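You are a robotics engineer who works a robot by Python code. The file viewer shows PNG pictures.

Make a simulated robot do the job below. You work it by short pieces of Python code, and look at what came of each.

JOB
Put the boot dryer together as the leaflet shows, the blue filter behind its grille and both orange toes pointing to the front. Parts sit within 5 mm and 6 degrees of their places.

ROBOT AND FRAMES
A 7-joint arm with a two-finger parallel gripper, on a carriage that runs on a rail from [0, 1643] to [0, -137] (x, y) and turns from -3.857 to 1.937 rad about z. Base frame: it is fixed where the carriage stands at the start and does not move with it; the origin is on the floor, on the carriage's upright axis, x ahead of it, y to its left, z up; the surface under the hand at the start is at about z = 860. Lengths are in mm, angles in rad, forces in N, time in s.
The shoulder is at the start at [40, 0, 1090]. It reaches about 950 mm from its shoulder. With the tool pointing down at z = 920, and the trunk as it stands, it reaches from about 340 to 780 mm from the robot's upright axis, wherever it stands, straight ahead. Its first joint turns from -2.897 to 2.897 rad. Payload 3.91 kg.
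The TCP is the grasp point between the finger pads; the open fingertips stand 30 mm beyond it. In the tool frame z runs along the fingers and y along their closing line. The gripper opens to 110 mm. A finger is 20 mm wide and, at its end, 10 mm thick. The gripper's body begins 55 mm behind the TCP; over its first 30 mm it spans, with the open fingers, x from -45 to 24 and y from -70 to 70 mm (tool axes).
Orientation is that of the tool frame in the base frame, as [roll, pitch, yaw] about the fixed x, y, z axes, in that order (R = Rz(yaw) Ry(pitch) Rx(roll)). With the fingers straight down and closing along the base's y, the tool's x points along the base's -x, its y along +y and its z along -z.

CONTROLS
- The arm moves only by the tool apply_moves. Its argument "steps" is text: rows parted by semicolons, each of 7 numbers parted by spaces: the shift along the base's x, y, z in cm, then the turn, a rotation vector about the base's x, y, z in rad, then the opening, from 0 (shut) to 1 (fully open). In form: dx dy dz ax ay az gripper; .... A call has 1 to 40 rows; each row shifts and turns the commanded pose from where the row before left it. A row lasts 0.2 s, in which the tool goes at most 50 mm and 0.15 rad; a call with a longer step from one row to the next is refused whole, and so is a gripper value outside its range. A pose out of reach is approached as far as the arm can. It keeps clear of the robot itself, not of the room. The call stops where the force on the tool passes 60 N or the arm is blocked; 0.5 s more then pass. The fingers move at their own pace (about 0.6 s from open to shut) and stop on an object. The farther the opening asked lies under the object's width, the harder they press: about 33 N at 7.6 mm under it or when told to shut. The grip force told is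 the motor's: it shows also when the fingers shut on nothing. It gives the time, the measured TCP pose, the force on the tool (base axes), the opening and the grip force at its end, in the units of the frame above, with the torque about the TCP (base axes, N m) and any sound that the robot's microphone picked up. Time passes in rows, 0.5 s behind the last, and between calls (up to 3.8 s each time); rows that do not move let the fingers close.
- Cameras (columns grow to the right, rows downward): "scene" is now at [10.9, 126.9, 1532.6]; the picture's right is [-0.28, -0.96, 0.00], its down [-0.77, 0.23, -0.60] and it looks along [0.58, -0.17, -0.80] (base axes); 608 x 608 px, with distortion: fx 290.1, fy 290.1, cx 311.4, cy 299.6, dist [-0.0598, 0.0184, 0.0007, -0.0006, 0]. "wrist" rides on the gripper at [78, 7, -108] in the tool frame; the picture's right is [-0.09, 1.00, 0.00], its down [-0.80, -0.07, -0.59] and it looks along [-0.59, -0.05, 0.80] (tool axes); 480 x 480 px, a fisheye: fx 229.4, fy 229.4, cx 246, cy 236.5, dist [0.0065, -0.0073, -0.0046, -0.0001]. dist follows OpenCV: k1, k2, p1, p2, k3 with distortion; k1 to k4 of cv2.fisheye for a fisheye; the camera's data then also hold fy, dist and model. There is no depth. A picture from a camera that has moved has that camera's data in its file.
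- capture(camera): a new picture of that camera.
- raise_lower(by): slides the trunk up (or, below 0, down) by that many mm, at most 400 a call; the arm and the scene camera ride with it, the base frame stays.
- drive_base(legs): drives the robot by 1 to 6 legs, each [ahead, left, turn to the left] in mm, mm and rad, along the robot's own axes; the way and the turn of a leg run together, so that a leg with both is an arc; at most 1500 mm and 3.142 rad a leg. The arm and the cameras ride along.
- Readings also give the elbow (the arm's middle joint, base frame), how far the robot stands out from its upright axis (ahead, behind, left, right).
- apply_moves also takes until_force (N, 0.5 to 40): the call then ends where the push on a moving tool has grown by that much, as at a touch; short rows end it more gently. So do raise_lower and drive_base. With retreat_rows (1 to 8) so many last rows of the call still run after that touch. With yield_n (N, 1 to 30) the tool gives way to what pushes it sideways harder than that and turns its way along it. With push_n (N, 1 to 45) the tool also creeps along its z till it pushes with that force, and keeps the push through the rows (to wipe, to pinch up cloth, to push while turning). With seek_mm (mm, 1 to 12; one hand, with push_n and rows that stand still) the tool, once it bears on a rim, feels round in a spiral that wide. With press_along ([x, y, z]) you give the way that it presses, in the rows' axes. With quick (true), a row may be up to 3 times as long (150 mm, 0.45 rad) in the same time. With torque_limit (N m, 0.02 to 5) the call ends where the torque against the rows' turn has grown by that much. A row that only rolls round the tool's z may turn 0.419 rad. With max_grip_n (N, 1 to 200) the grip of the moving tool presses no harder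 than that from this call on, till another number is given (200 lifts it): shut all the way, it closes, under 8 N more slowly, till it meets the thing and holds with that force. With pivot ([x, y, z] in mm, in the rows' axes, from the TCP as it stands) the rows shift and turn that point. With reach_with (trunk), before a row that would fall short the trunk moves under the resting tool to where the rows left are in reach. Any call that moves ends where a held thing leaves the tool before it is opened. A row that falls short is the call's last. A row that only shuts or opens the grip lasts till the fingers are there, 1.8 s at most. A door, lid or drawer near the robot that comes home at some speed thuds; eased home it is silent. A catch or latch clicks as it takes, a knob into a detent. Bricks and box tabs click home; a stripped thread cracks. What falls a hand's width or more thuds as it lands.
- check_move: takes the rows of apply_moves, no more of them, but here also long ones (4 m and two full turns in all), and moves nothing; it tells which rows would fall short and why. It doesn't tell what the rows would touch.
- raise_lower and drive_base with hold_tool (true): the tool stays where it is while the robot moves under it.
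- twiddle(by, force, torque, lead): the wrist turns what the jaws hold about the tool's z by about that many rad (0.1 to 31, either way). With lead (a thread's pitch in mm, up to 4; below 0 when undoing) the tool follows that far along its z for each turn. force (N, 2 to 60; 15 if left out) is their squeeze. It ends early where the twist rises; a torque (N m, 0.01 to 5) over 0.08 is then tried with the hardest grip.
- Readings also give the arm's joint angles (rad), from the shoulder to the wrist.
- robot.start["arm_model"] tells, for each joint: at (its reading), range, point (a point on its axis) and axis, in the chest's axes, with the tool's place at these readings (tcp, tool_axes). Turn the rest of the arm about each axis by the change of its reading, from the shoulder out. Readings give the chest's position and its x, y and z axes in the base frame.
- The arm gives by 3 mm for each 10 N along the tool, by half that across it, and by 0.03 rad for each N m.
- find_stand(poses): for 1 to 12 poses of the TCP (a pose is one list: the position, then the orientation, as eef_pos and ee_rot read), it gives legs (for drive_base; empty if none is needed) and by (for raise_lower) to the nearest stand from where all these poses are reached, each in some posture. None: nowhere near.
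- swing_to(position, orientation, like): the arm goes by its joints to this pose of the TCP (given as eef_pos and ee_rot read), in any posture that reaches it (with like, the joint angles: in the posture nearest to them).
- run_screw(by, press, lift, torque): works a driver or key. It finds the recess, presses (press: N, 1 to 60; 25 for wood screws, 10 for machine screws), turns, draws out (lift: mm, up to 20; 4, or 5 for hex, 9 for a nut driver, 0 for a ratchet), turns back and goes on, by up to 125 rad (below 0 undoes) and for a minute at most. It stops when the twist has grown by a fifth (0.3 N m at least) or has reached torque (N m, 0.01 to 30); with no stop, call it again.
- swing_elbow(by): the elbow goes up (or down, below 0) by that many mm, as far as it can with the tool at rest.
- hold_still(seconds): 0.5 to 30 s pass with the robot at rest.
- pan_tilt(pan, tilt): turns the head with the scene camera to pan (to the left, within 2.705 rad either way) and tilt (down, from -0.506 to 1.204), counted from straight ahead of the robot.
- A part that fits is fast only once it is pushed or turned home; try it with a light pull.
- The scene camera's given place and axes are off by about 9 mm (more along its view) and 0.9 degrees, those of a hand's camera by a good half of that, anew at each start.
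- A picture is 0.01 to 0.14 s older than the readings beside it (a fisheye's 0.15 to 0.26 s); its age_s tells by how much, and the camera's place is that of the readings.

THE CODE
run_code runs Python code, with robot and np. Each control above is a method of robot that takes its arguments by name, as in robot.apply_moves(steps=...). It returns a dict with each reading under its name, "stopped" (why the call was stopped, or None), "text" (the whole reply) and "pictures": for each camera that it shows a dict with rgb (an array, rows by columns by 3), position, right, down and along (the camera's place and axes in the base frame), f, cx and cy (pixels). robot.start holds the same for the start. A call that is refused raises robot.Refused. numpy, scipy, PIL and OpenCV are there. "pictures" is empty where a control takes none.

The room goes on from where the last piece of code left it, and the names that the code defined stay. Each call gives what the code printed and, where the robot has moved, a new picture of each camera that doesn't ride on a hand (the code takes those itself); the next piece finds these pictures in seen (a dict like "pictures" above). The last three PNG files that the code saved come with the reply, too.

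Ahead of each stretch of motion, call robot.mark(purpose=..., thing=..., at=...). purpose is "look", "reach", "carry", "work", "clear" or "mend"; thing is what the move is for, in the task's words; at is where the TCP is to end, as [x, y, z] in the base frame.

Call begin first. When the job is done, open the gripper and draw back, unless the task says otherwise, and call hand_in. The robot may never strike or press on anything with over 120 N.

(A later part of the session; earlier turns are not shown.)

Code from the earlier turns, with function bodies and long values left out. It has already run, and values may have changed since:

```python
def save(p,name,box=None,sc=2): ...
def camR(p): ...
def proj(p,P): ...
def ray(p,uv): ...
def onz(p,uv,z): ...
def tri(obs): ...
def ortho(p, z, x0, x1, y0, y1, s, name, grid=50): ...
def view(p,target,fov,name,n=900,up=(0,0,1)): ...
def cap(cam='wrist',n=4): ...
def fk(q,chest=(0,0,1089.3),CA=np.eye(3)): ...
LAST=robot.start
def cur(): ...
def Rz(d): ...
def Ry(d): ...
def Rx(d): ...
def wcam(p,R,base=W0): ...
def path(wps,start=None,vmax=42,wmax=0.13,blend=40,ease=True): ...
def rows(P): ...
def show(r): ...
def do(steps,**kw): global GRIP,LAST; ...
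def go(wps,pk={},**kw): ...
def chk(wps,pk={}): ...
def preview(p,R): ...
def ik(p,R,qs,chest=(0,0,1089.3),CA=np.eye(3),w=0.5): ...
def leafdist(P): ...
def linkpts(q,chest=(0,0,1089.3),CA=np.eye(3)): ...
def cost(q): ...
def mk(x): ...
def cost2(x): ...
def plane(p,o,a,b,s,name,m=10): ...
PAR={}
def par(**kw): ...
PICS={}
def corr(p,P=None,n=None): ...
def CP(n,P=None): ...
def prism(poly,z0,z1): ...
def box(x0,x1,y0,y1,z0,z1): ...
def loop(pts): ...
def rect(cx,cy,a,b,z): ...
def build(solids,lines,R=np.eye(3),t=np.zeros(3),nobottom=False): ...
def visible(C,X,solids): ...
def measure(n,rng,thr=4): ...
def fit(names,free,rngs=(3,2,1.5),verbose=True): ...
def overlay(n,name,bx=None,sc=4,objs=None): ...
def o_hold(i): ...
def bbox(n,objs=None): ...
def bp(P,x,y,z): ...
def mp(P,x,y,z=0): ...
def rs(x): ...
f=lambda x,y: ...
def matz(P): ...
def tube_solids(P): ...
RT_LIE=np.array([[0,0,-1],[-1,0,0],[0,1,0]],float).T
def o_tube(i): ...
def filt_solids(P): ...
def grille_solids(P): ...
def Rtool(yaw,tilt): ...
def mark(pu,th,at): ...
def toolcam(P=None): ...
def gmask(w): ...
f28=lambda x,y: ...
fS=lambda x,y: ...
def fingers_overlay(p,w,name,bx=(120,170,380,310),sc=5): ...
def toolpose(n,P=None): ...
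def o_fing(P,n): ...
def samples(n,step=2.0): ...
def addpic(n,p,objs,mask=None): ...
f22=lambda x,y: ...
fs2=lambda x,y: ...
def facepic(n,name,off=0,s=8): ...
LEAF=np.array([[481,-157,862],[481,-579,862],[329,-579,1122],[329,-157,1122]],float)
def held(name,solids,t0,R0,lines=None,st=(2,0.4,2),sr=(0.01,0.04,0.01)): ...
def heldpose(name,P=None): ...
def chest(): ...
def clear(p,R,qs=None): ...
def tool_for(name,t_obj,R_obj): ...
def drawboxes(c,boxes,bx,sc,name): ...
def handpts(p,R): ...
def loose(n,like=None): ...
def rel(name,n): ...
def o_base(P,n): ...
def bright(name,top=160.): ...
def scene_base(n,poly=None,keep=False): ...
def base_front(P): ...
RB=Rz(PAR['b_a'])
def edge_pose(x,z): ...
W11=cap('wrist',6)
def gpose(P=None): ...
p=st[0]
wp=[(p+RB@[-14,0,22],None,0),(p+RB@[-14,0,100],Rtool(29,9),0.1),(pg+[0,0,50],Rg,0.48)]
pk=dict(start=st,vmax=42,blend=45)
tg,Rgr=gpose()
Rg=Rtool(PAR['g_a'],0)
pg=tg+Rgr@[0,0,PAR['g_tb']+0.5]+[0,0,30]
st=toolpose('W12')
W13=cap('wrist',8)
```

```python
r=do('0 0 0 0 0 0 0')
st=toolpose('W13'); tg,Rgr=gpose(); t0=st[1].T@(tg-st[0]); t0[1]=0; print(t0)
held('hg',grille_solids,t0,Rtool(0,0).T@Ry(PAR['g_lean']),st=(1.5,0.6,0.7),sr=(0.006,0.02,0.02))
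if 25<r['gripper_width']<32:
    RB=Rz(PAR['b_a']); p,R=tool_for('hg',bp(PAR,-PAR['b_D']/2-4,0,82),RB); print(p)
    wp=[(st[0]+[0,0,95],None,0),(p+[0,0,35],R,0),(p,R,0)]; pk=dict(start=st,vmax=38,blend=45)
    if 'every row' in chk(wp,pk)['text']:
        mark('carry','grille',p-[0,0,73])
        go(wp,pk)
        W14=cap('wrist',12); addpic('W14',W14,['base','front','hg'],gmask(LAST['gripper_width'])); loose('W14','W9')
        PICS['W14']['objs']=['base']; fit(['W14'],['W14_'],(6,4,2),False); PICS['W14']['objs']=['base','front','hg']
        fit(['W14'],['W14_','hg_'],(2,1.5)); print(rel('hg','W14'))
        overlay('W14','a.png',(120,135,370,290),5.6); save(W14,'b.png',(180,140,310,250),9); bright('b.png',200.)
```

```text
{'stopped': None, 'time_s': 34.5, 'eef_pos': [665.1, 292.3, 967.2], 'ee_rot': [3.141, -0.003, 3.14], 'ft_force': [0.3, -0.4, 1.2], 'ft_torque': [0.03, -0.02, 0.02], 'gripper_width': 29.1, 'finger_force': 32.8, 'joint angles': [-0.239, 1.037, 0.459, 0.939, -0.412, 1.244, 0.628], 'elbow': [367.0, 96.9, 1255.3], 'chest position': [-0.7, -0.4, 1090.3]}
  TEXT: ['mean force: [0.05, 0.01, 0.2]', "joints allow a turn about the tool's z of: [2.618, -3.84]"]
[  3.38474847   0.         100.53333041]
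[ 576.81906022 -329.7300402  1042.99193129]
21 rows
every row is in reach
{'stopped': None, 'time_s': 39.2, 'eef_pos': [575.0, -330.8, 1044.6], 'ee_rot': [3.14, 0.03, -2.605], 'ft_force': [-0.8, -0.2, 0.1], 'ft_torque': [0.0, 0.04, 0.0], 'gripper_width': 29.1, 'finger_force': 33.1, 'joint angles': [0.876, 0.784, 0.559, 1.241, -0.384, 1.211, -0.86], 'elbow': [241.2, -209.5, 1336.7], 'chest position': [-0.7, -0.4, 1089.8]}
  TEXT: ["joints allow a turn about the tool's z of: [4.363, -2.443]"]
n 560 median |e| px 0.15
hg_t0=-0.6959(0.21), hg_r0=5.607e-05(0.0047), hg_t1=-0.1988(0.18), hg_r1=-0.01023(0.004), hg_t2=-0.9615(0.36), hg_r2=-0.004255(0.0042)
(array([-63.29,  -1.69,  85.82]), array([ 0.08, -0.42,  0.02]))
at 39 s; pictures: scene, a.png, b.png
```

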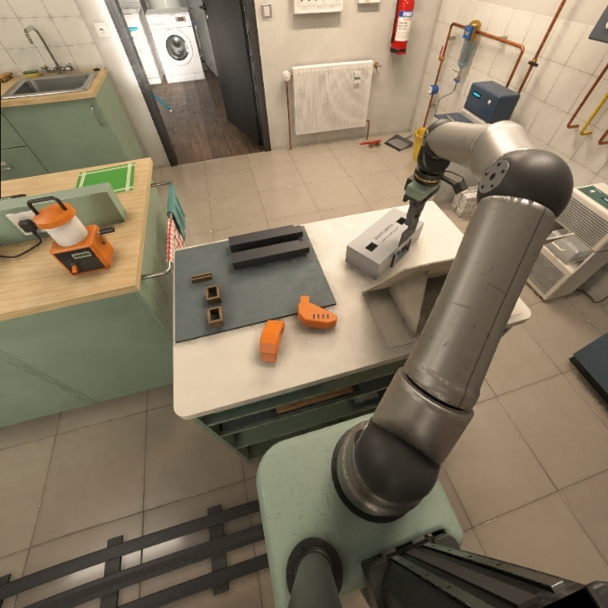

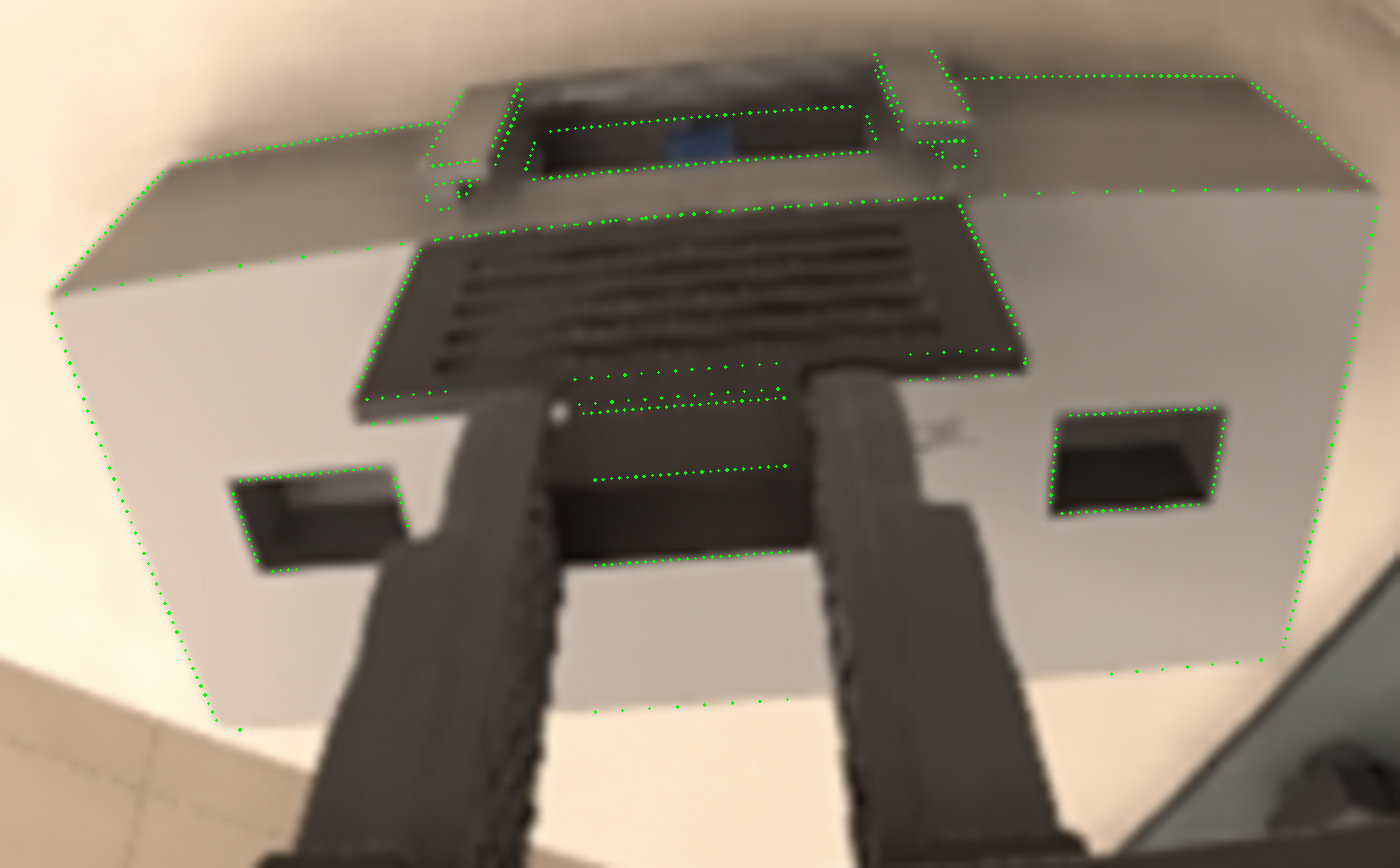

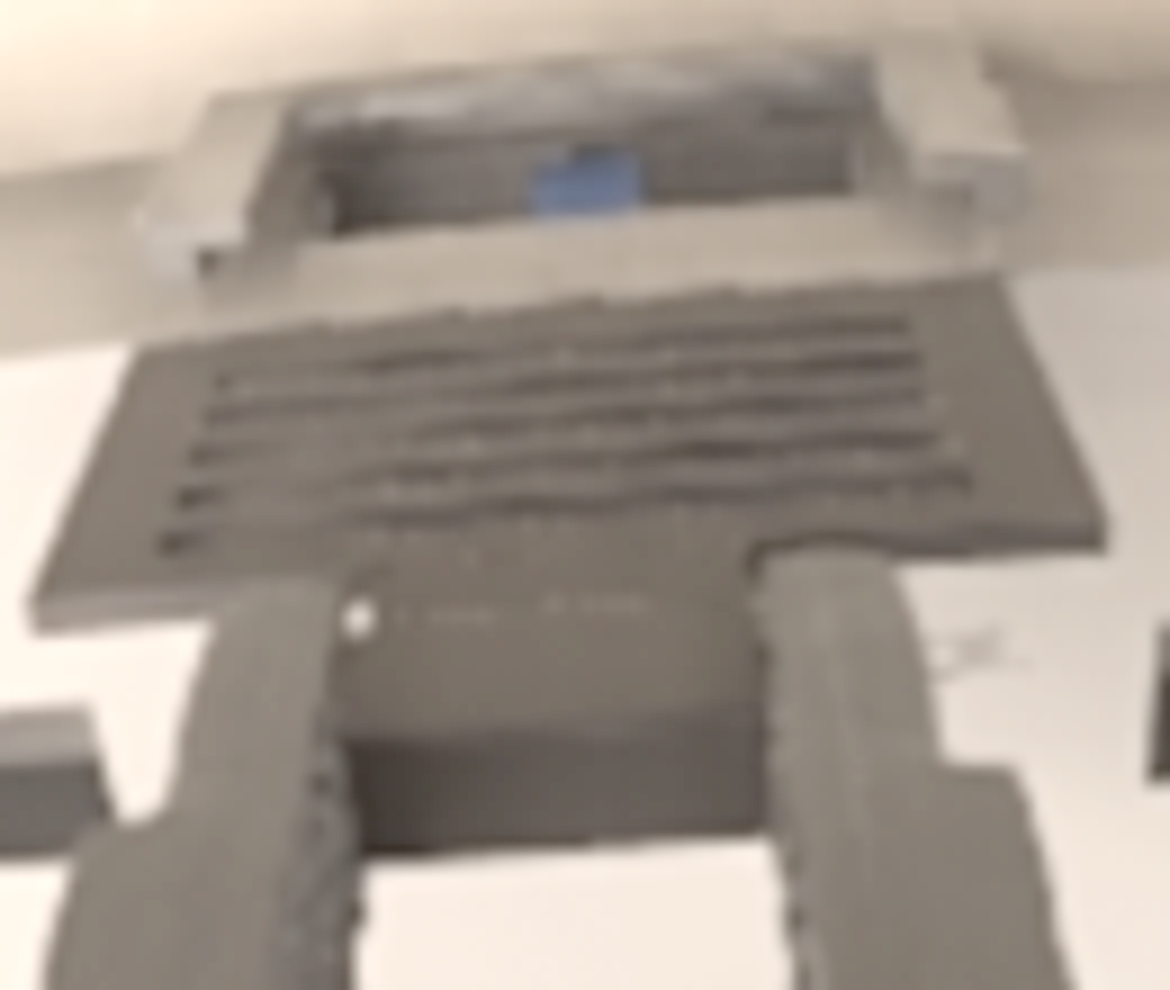

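```python
st=toolpose('W14'); RB=Rz(PAR['b_a']); p,R=tool_for('hg',bp(PAR,-PAR['b_D']/2-3.2,0,62),RB)
mark('carry','grille',p-[0,0,53])
go([(p,R,0)],dict(start=st,vmax=5,ease=False),until_force=4)
def wpic(n,objs,like=None,first=None,free=[],N=10,rngs=(6,4,2)):
    W=cap('wrist',N); addpic(n,W,first or objs,gmask(LAST['gripper_width'])); loose(n,like)
    fit([n],[n+'_'],rngs,False); PICS[n]['objs']=objs; fit([n],[n+'_']+free,(2,1.5))
wpic('W15',['base','front','hg'],'W14',free=['hg_']); print(rel('hg','W15'),-PAR['b_D']/2-PAR['br_g']/2)
overlay('W15','a.png',(120,135,370,290),5.6); save(PICS['W15']['p'],'b.png',(180,140,310,250),9); bright('b.png',200.)
```

```text
{'stopped': None, 'time_s': 40.5, 'eef_pos': [576.4, -328.3, 1018.6], 'ee_rot': [3.14, 0.03, -2.605], 'ft_force': [-0.7, 0.5, 0.6], 'ft_torque': [-0.01, -0.03, 0.01], 'gripper_width': 29.1, 'finger_force': 32.6, 'joint angles': [0.869, 0.805, 0.545, 1.272, -0.393, 1.159, -0.848], 'elbow': [248.5, -212.7, 1328.4], 'chest position': [-0.7, -0.4, 1089.8]}
  TEXT: ["joints allow a turn about the tool's z of: [4.538, -2.443]"]
n 521 median |e| px 0.19
hg_t0=0.1849(0.22), hg_r0=0.00129(0.005), hg_t1=-0.134(0.2), hg_r1=0.009718(0.0043), hg_t2=-0.1264(0.41), hg_r2=-0.001157(0.0055)
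(array([-64.32,  -1.47,  61.55]), array([-0.  ,  0.78, -0.26])) -62.455169056638404
at 41 s; pictures: scene, a.png, b.png
```

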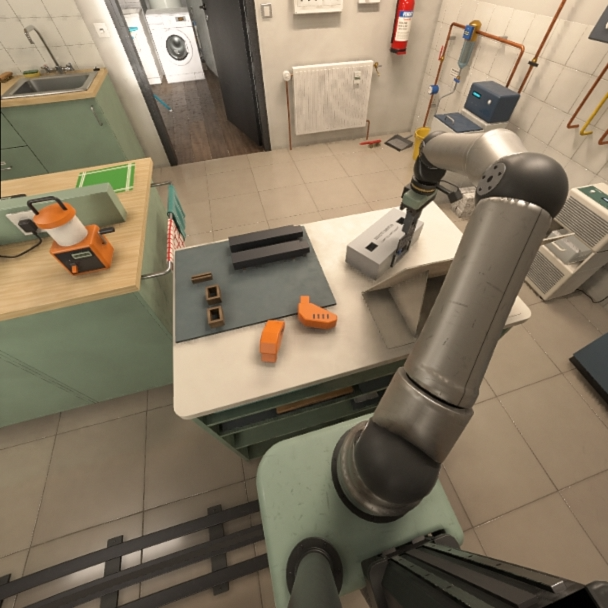

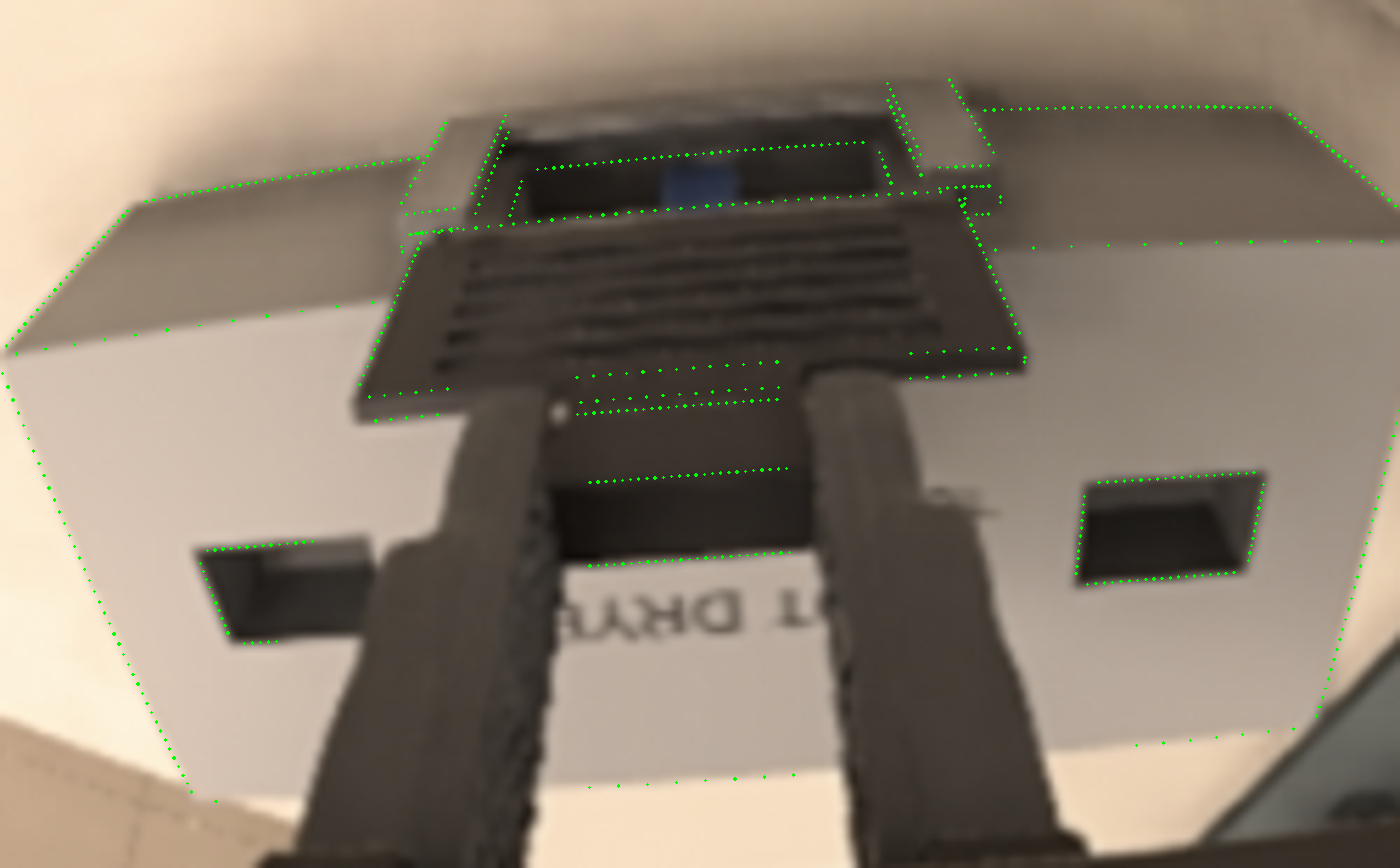

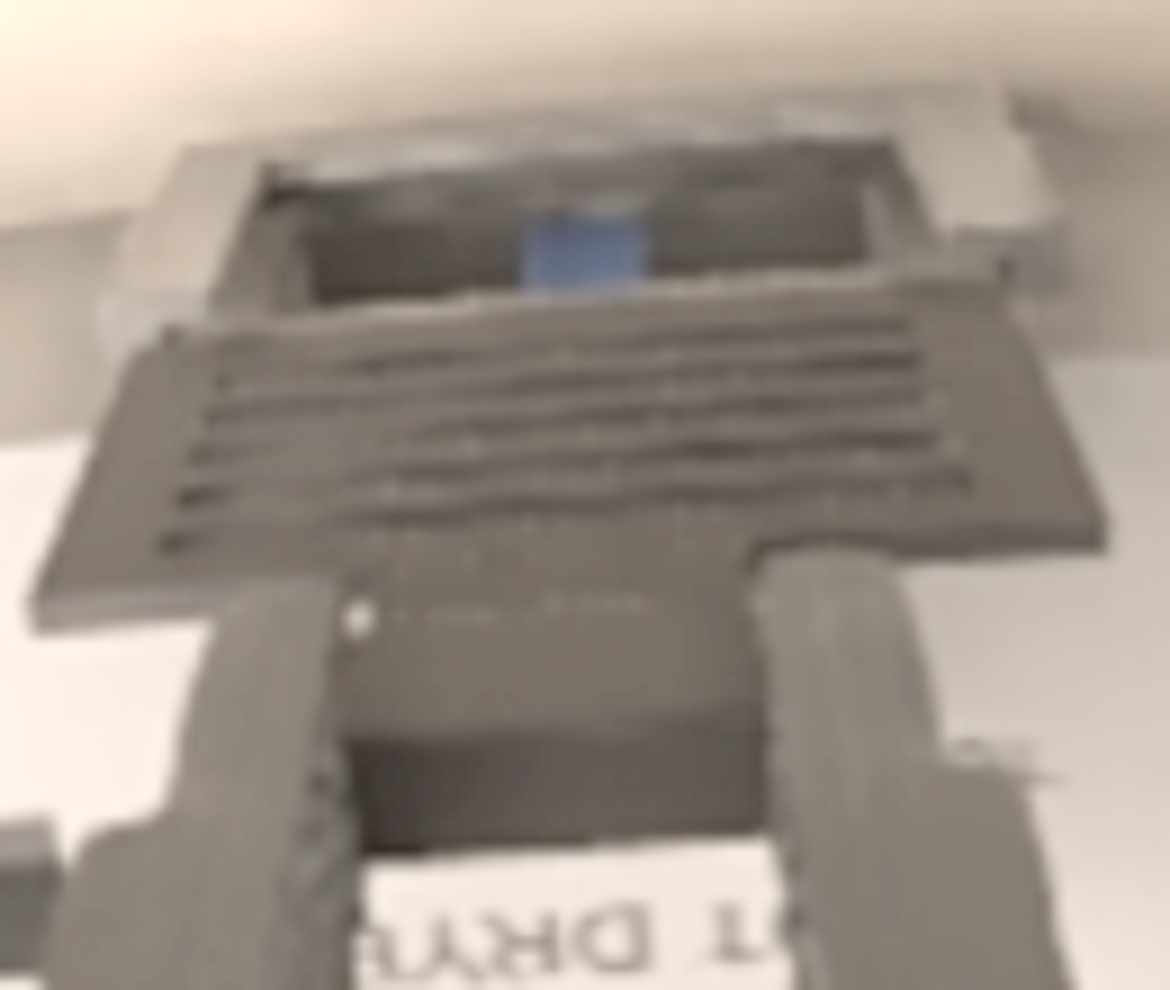

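```python
fit(['W14'],['W14_','hg_'],(3,2,1.5)); fit(['W15'],['W15_'],(1.5,))
print(rel('hg','W14'),rel('hg','W15'))
for n in ['W6','W7','W8','W9','W10','W11','W14','W15']: print(n,(RB.T@(toolpose(n)[0]-PICS[n]['tool'][0])).round(1))
st=toolpose('W15'); e=rel('hg','W15')[0]; d=np.array([-62.3-e[0],-e[1],60-e[2]]); print(d)
go([(st[0]+RB@d,)],dict(start=st,vmax=5,ease=False))
wpic('W16',['base','front','hg'],'W15'); print(rel('hg','W16'))
save(PICS['W16']['p'],'b.png',(180,140,310,250),9); bright('b.png',200.)
```

```text
n 560 median |e| px 0.16
hg_t0=-0.7032(0.21), hg_r0=0.0002364(0.0047), hg_t1=-0.1838(0.18), hg_r1=-0.01075(0.0039), hg_t2=-1.014(0.36), hg_r2=-0.003823(0.0043)
n 548 median |e| px 0.24

(array([-63.29,  -1.67,  85.88]), array([ 0.07, -0.45, -0.01])) (array([-63.47,  -1.5 ,  62.46]), array([ 0.04, -0.4 , -0.11]))
W6 [ 2.1 -1.9  1.9]
W7 [ 1.  -0.7  1.8]
W8 [ 1.3  1.  -0.3]
W9 [-2.3 -2.4  0.4]
W10 [-1.2 -1.1 -0.7]
W11 [ 0.3 -1.   0.5]
W14 [ 2.2 -1.7  1.2]
W15 [-0.3 -2.9  3.8]
[ 1.17  1.5  -2.46]
{'stopped': None, 'time_s': 41.0, 'eef_pos': [576.8, -327.1, 1014.5], 'ee_rot': [3.14, 0.027, -2.605], 'ft_force': [-0.7, -0.2, -0.5], 'ft_torque': [0.02, 0.0, 0.0], 'gripper_width': 29.1, 'finger_force': 32.6, 'joint angles': [0.867, 0.808, 0.543, 1.276, -0.394, 1.152, -0.846], 'elbow': [245.2, -212.4, 1328.6], 'chest position': [-0.6, -0.5, 1089.8]}
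  TEXT: ["joints allow a turn about the tool's z of: [4.538, -2.443]"]
n 565 median |e| px 0.18

(array([-62.6 ,  -0.56,  58.11]), array([ 0.03, -0.37, -0.07]))
at 41 s; pictures: scene, b.png
```

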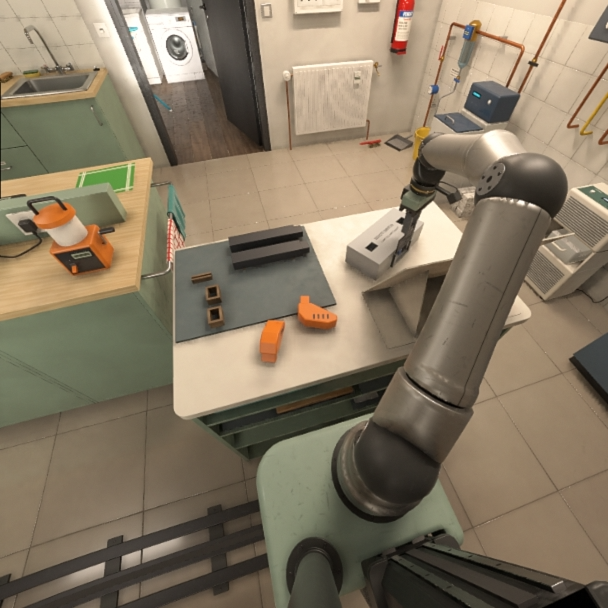

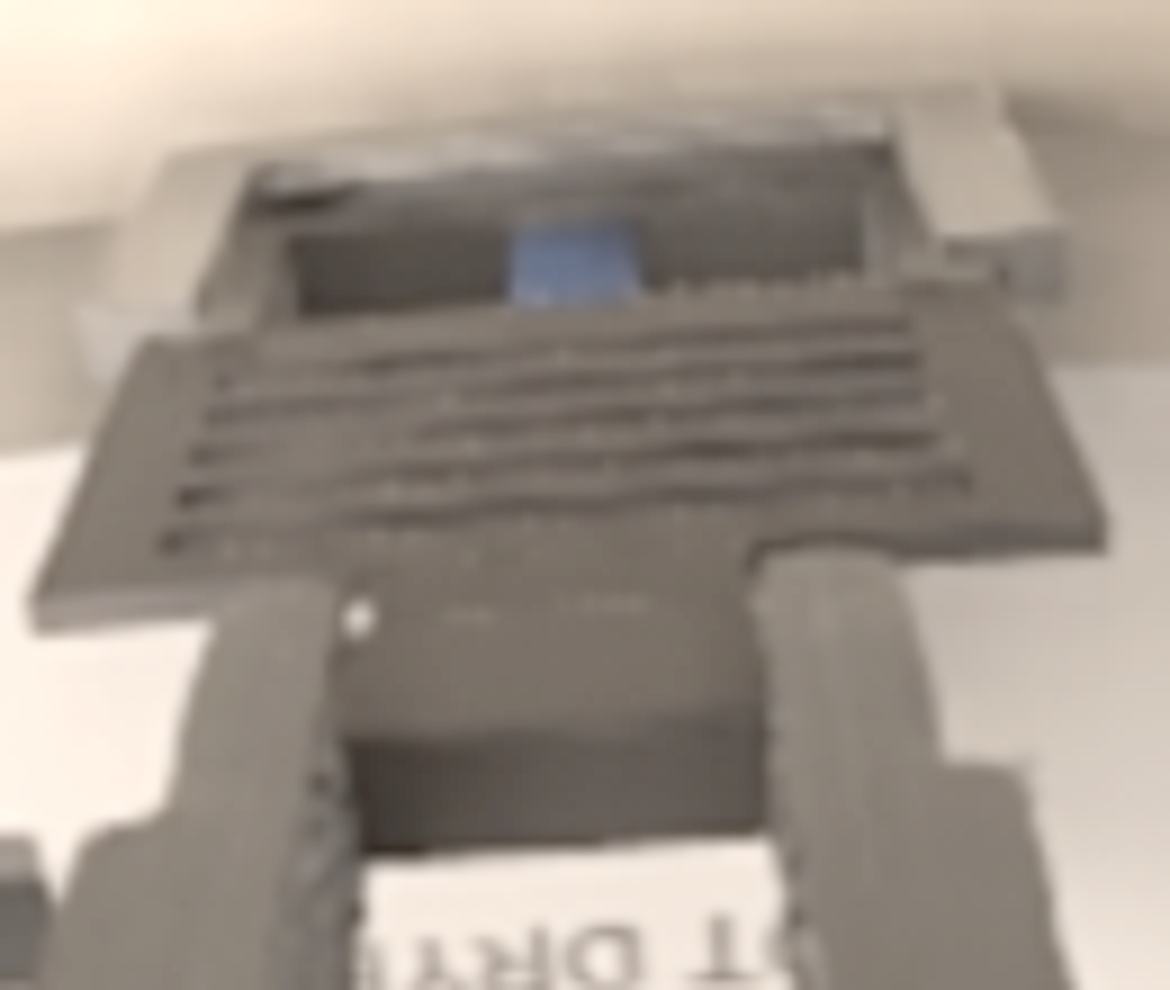

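```python
st=toolpose('W16'); p=st[0]
mark('carry','grille',p+[0,0,-50])
go([(p+RB@[0.3,0.5,-1],),(p+RB@[0.3,0.5,-54],)],dict(start=st,vmax=4,ease=True,blend=0.01),until_force=6)
wpic('W17',['base','front','hg'],'W16',first=['base']); print(rel('hg','W17'))
overlay('W17','a.png',(80,135,410,300),4.3); save(PICS['W17']['p'],'b.png',(170,140,320,260),8); bright('b.png',200.)
```

```text
{'stopped': "stopped in row 15: the force on the tool changed by as much as was asked; the commanded pose now lies on the row's line, as far along as the tool got", 'time_s': 44.6, 'eef_pos': [578.4, -326.9, 967.0], 'ee_rot': [3.139, 0.021, -2.604], 'ft_force': [-0.8, 0.3, 1.3], 'ft_torque': [-0.03, -0.05, 0.03], 'gripper_width': 29.1, 'finger_force': 32.6, 'joint angles': [0.852, 0.86, 0.511, 1.316, -0.415, 1.063, -0.831], 'elbow': [259.8, -221.1, 1311.9], 'chest position': [-0.0, -0.2, 1090.2]}
  TEXT: ["joints allow a turn about the tool's z of: [4.538, -2.443]", "stopped in row 15: the force on the tool changed by as much as was asked; the commanded pose now lies on the row's line, as far along as the tool got"]
n 475 median |e| px 0.22

(array([-61.99,   0.5 ,   6.83]), array([ 0.05, -0.06,  0.07]))
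at 45 s; pictures: scene, a.png, b.png
```

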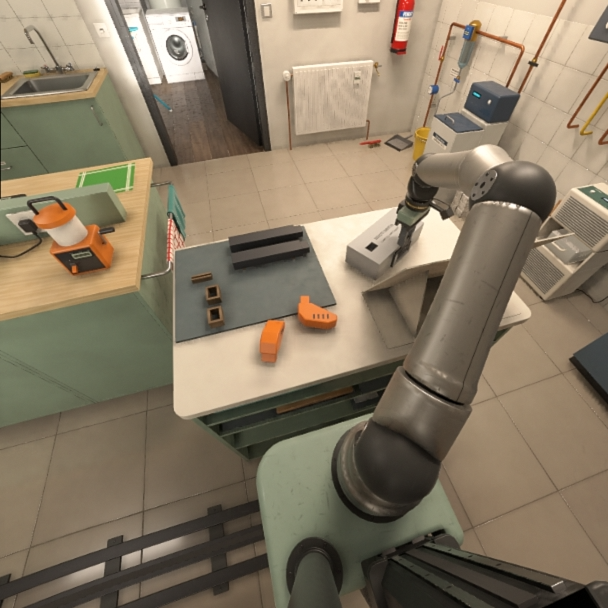

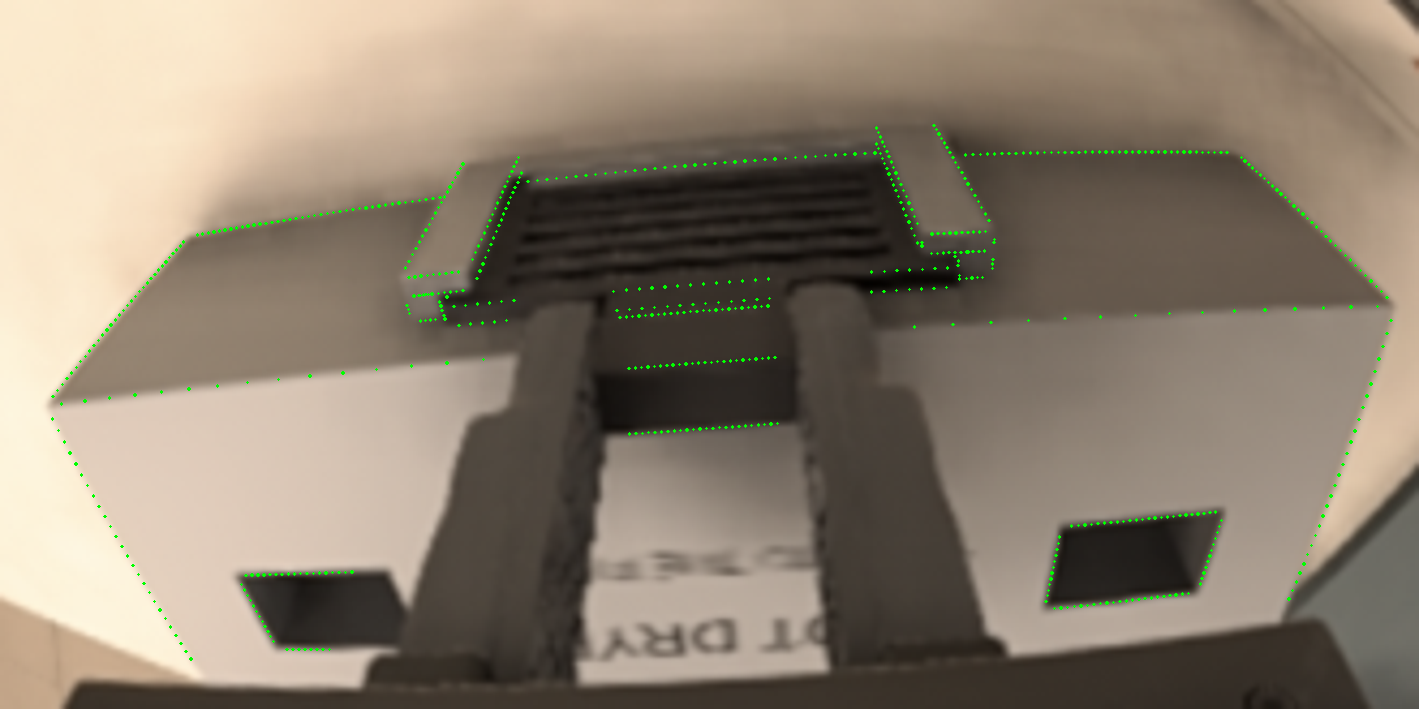

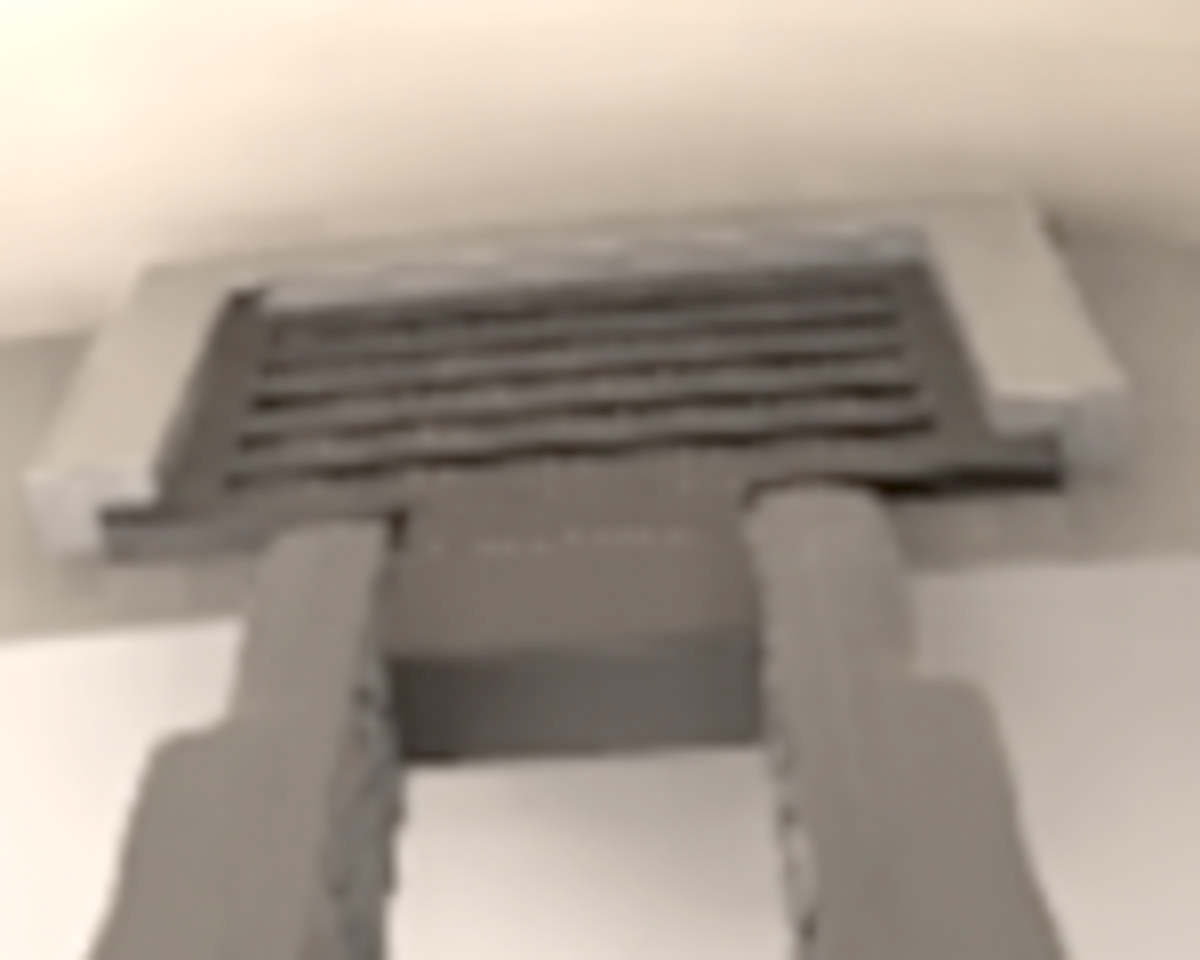

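```python
mark('work','grille',toolpose('W17')[0])
r=do(['0 0 -0.2 0 0 0 0']*6,until_force=20)
wpic('W18',['base','front','hg'],'W17',first=['base']); print(rel('hg','W18'))
save(PICS['W18']['p'],'b.png',(170,140,320,260),8); bright('b.png',200.)
plane(CP('W6'),LEAF[2]+[0,320,0]+(LEAF[1]-LEAF[2])*0.38,np.array([0,80.,0]),(LEAF[1]-LEAF[2])*0.2,12,'a.png',m=0)
```

```text
{'stopped': "stopped in row 6: the force on the tool changed by as much as was asked; the commanded pose now lies on the row's line, as far along as the tool got", 'time_s': 46.4, 'eef_pos': [578.5, -327.0, 967.0], 'ee_rot': [3.141, 0.021, -2.604], 'ft_force': [-0.5, -1.8, 2.3], 'ft_torque': [-0.07, -0.04, 0.04], 'gripper_width': 29.1, 'finger_force': 33.0, 'joint angles': [0.85, 0.859, 0.508, 1.316, -0.415, 1.061, -0.831], 'elbow': [259.2, -218.8, 1311.7], 'chest position': [-0.1, -0.3, 1090.1]}
  TEXT: ["joints allow a turn about the tool's z of: [4.538, -2.443]", "stopped in row 6: the force on the tool changed by as much as was asked; the commanded pose now lies on the row's line, as far along as the tool got"]
n 471 median |e| px 0.14

(array([-62.03,   0.3 ,   6.9 ]), array([ 0.06, -0.01,  0.06]))
at 46 s; pictures: scene, b.png, a.png
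```

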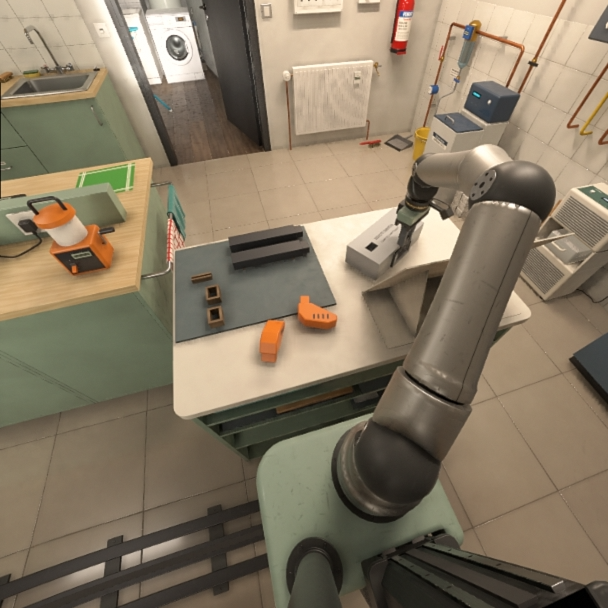

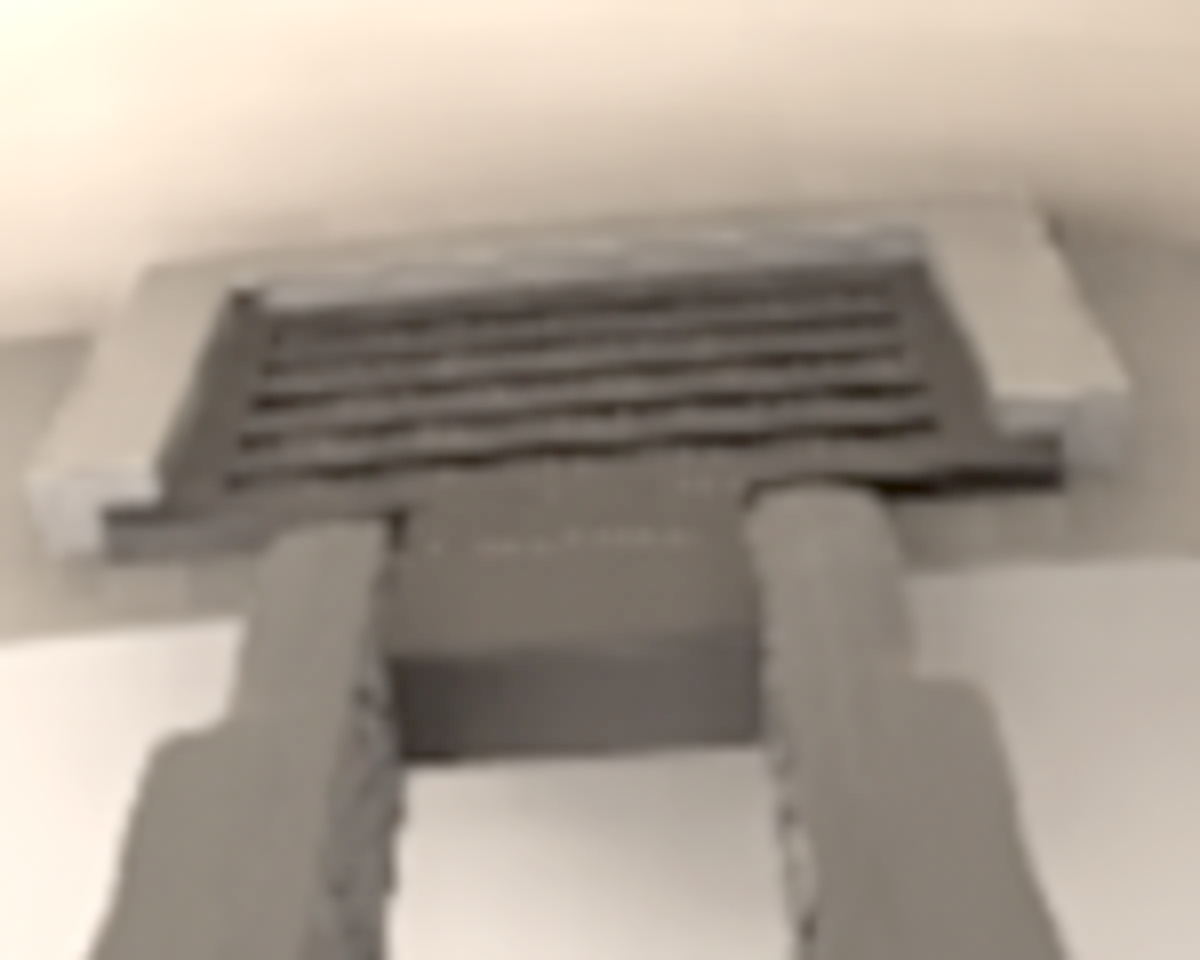

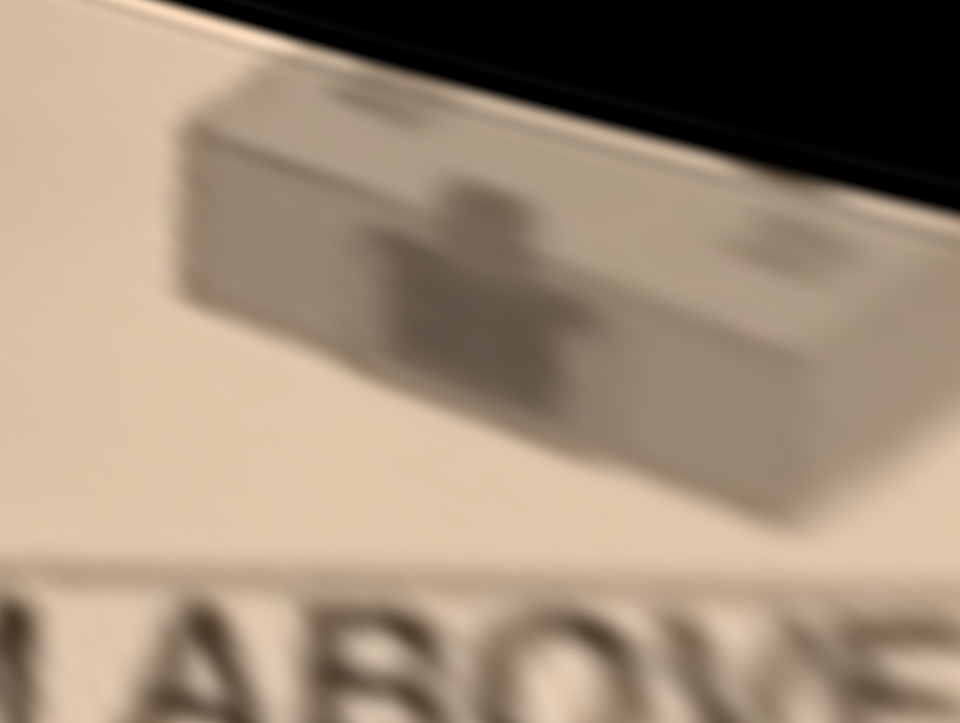

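```python
def tubepose(i,P=None):
    P=P or PAR; return mp(P,P[f't_x{i}'],P['t_y']-P['t_L'],P['t_z']),Rz(P['mat_a'])@RT_LIE
G_T=np.array([-12,0,170.]); G_R=Rtool(0,45)
tt,Rt=tubepose(1); pg=tt+Rt@G_T; Rg=Rt@G_R; print(pg,Rg.round(2))
pre=pg+[0,25,62]
st=toolpose('W18'); p=st[0]
q=clear(pre,Rg); clear(bp(PAR,0,-PAR['b_s'],PAR['b_H']+35)+RB@G_T,RB@G_R,q)
GRIP=0.42
wp=[(p+[0,0,60],None,0.5),(pre,Rg,0.57)]; pk=dict(start=st,vmax=42,blend=35)
if 'every row' in chk(wp+[(pg,)],pk)['text']:
    mark('clear','grille',p)
    do('0 0 0 0 0 0 0.42')
    mark('reach','first tube',pg)
    go(wp,pk)
    wpic('W19',['mat','h1','h2','t1','t2','fing'],None); print(toolpose('W19')[0]-pre)
    overlay('W19','a.png',(0,0,480,340),2.8)
    S19=cap('scene',6); save(S19,'b.png',(335,195,450,285),10)
```

```text
[687.19221849 142.57125872 903.45947451] [[ 0.   -1.    0.  ]
 [-0.71 -0.   -0.71]
 [ 0.71  0.   -0.71]]
q [-0.35  1.2   0.29  0.72 -0.93  1.69 -0.95] err 0.1 link axis-leaflet 254 hand-leaflet 399
q [ 1.1   1.02  0.97  0.89 -0.08  1.11 -1.13] err 0.1 link axis-leaflet 170 hand-leaflet 175
17 rows
every row is in reach
{'stopped': None, 'time_s': 46.9, 'eef_pos': [578.0, -326.3, 966.1], 'ee_rot': [3.141, 0.021, -2.603], 'ft_force': [0.0, 0.0, -0.2], 'ft_torque': [-0.03, -0.02, 0.03], 'gripper_width': 46.2, 'finger_force': 0.1, 'joint angles': [0.848, 0.859, 0.508, 1.319, -0.415, 1.059, -0.829], 'elbow': [259.2, -218.8, 1311.7], 'chest position': [-0.0, -0.2, 1090.3]}
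  TEXT: ['mean force: [-0.5, -1.0, 0.86]', "joints allow a turn about the tool's z of: [4.538, -2.443]"]
{'stopped': None, 'time_s': 50.4, 'eef_pos': [685.6, 169.0, 963.9], 'ee_rot': [3.139, -0.781, -1.57], 'ft_force': [0.2, -0.5, 1.2], 'ft_torque': [0.01, 0.03, 0.02], 'gripper_width': 61.3, 'finger_force': 0.1, 'joint angles': [-0.319, 1.215, 0.391, 0.724, -1.018, 1.723, -0.925], 'elbow': [384.0, 131.8, 1190.9], 'chest position': [-0.0, -0.3, 1089.9]}
  TEXT: ["joints allow a turn about the tool's z of: [4.014, -2.094]"]
n 440 median |e| px 0.25

[ 0.05236614  1.765998   -0.90712224]
at 50 s; pictures: scene, a.png, b.png
```

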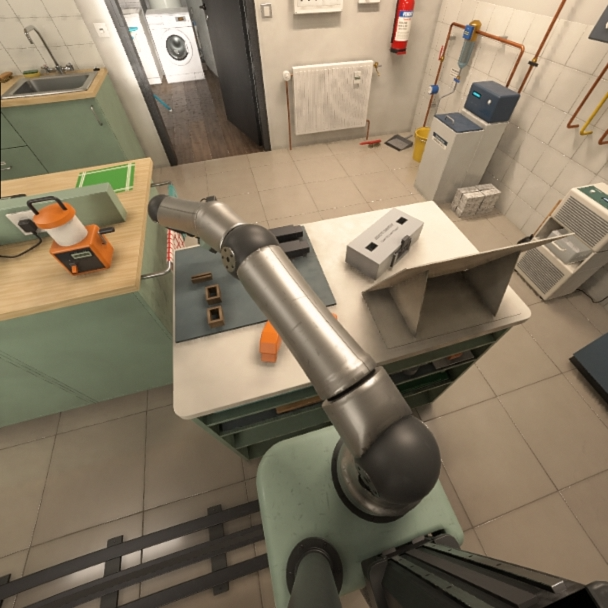

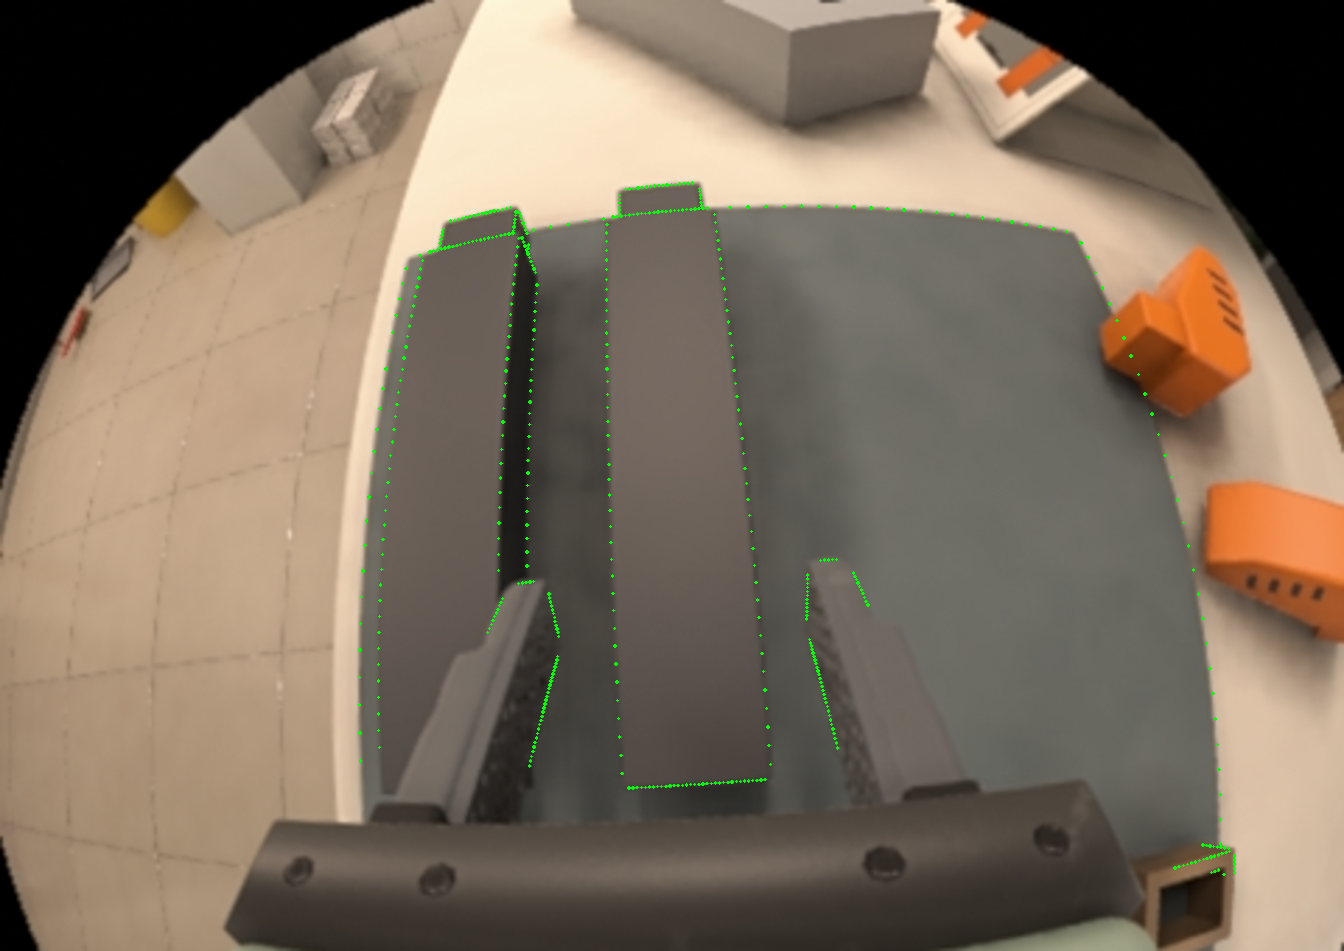

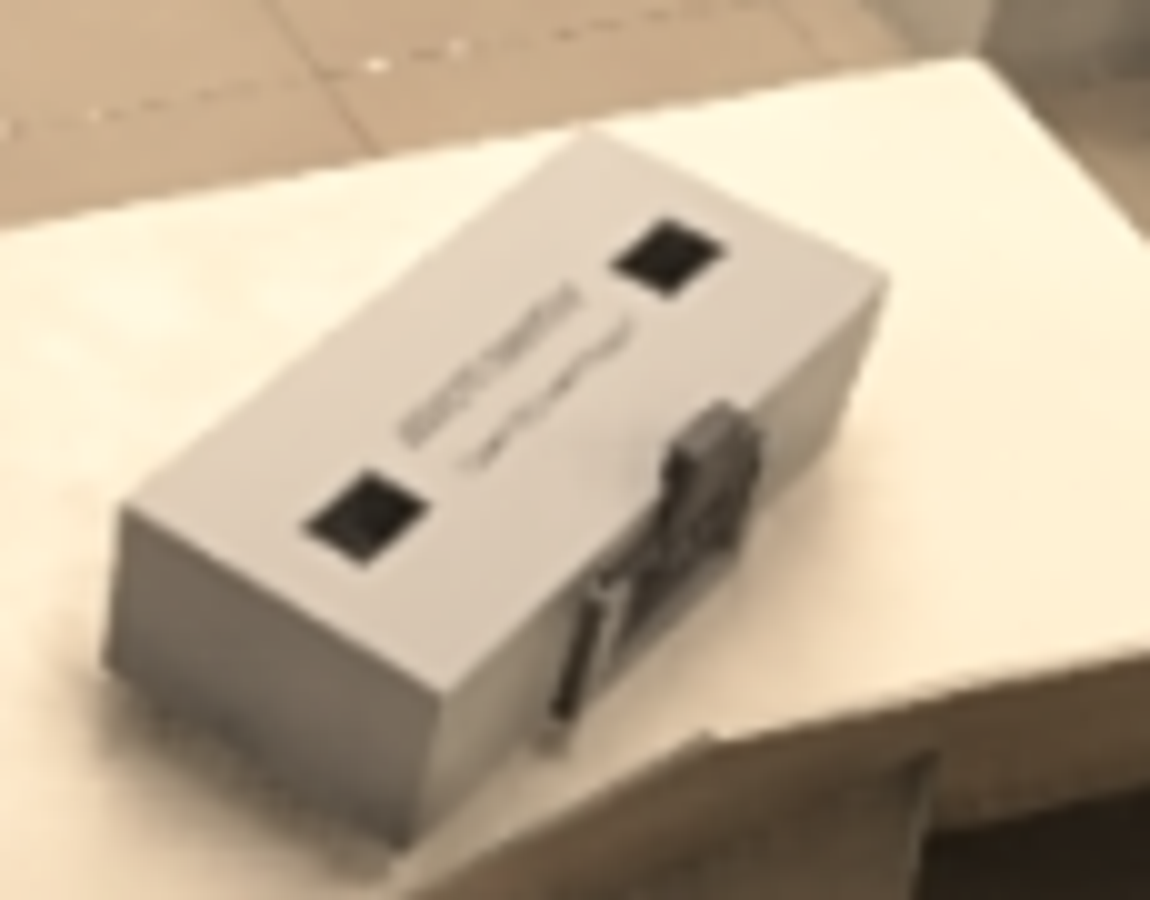

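```python
fit(['W0','W1','S1','W2','W4','W9','W12','W13','W17','W19'],[''],(1.5,),False)
print({k:round(PAR[k],2) for k in PAR if k.startswith(('t_','b_','tab','mat_','wt'))})
tt,Rt=tubepose(1); pg=tt+Rt@G_T; Rg=Rt@G_R; st=toolpose('W19')
mark('reach','first tube',pg)
go([(pg,Rg,0.55)],dict(start=st,vmax=20))
wpic('W20',['mat','t1','t2','fing'],'W19'); e=toolpose('W20')[0]-pg; print(e)
overlay('W20','a.png',(0,0,480,340),2.8)
```

```text
{'wt0': 1.62, 'wt1': -5.88, 'wt2': 2.88, 'tab_z': 860.78, 'mat_h': 6.31, 'mat_x0': 461.75, 'mat_x1': 822.35, 'mat_y0': -72.85, 'mat_y1': 377.76, 'mat_a': 0.07, 'b_x': 631.3, 'b_y': -296.42, 'b_a': 30.98, 'b_L': 259.39, 'b_D': 119.45, 'b_H': 72.5, 'b_s': 85.03, 'b_sw': 36.41, 'b_sd': 24.15, 't_x1': 687.08, 't_x2': 767.24, 't_y': 191.77, 't_z': 24.82, 't_W': 43.34, 't_T': 31.31, 't_L': 219.57, 't_sw': 34.56, 't_st': 22.44, 't_sl': 23.69}
{'stopped': None, 'time_s': 51.8, 'eef_pos': [685.3, 143.1, 902.6], 'ee_rot': [-3.139, -0.79, -1.571], 'ft_force': [-0.3, 0.5, 0.0], 'ft_torque': [-0.02, -0.01, 0.0], 'gripper_width': 61.3, 'finger_force': 0.0, 'joint angles': [-0.281, 1.251, 0.363, 0.827, -1.025, 1.607, -0.852], 'elbow': [391.9, 117.3, 1174.9], 'chest position': [0.1, -0.2, 1089.9]}
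  TEXT: ["joints allow a turn about the tool's z of: [4.014, -2.094]"]
n 380 median |e| px 0.15

[0.29938591 2.23498683 1.82473119]
at 52 s; pictures: scene, a.png
```

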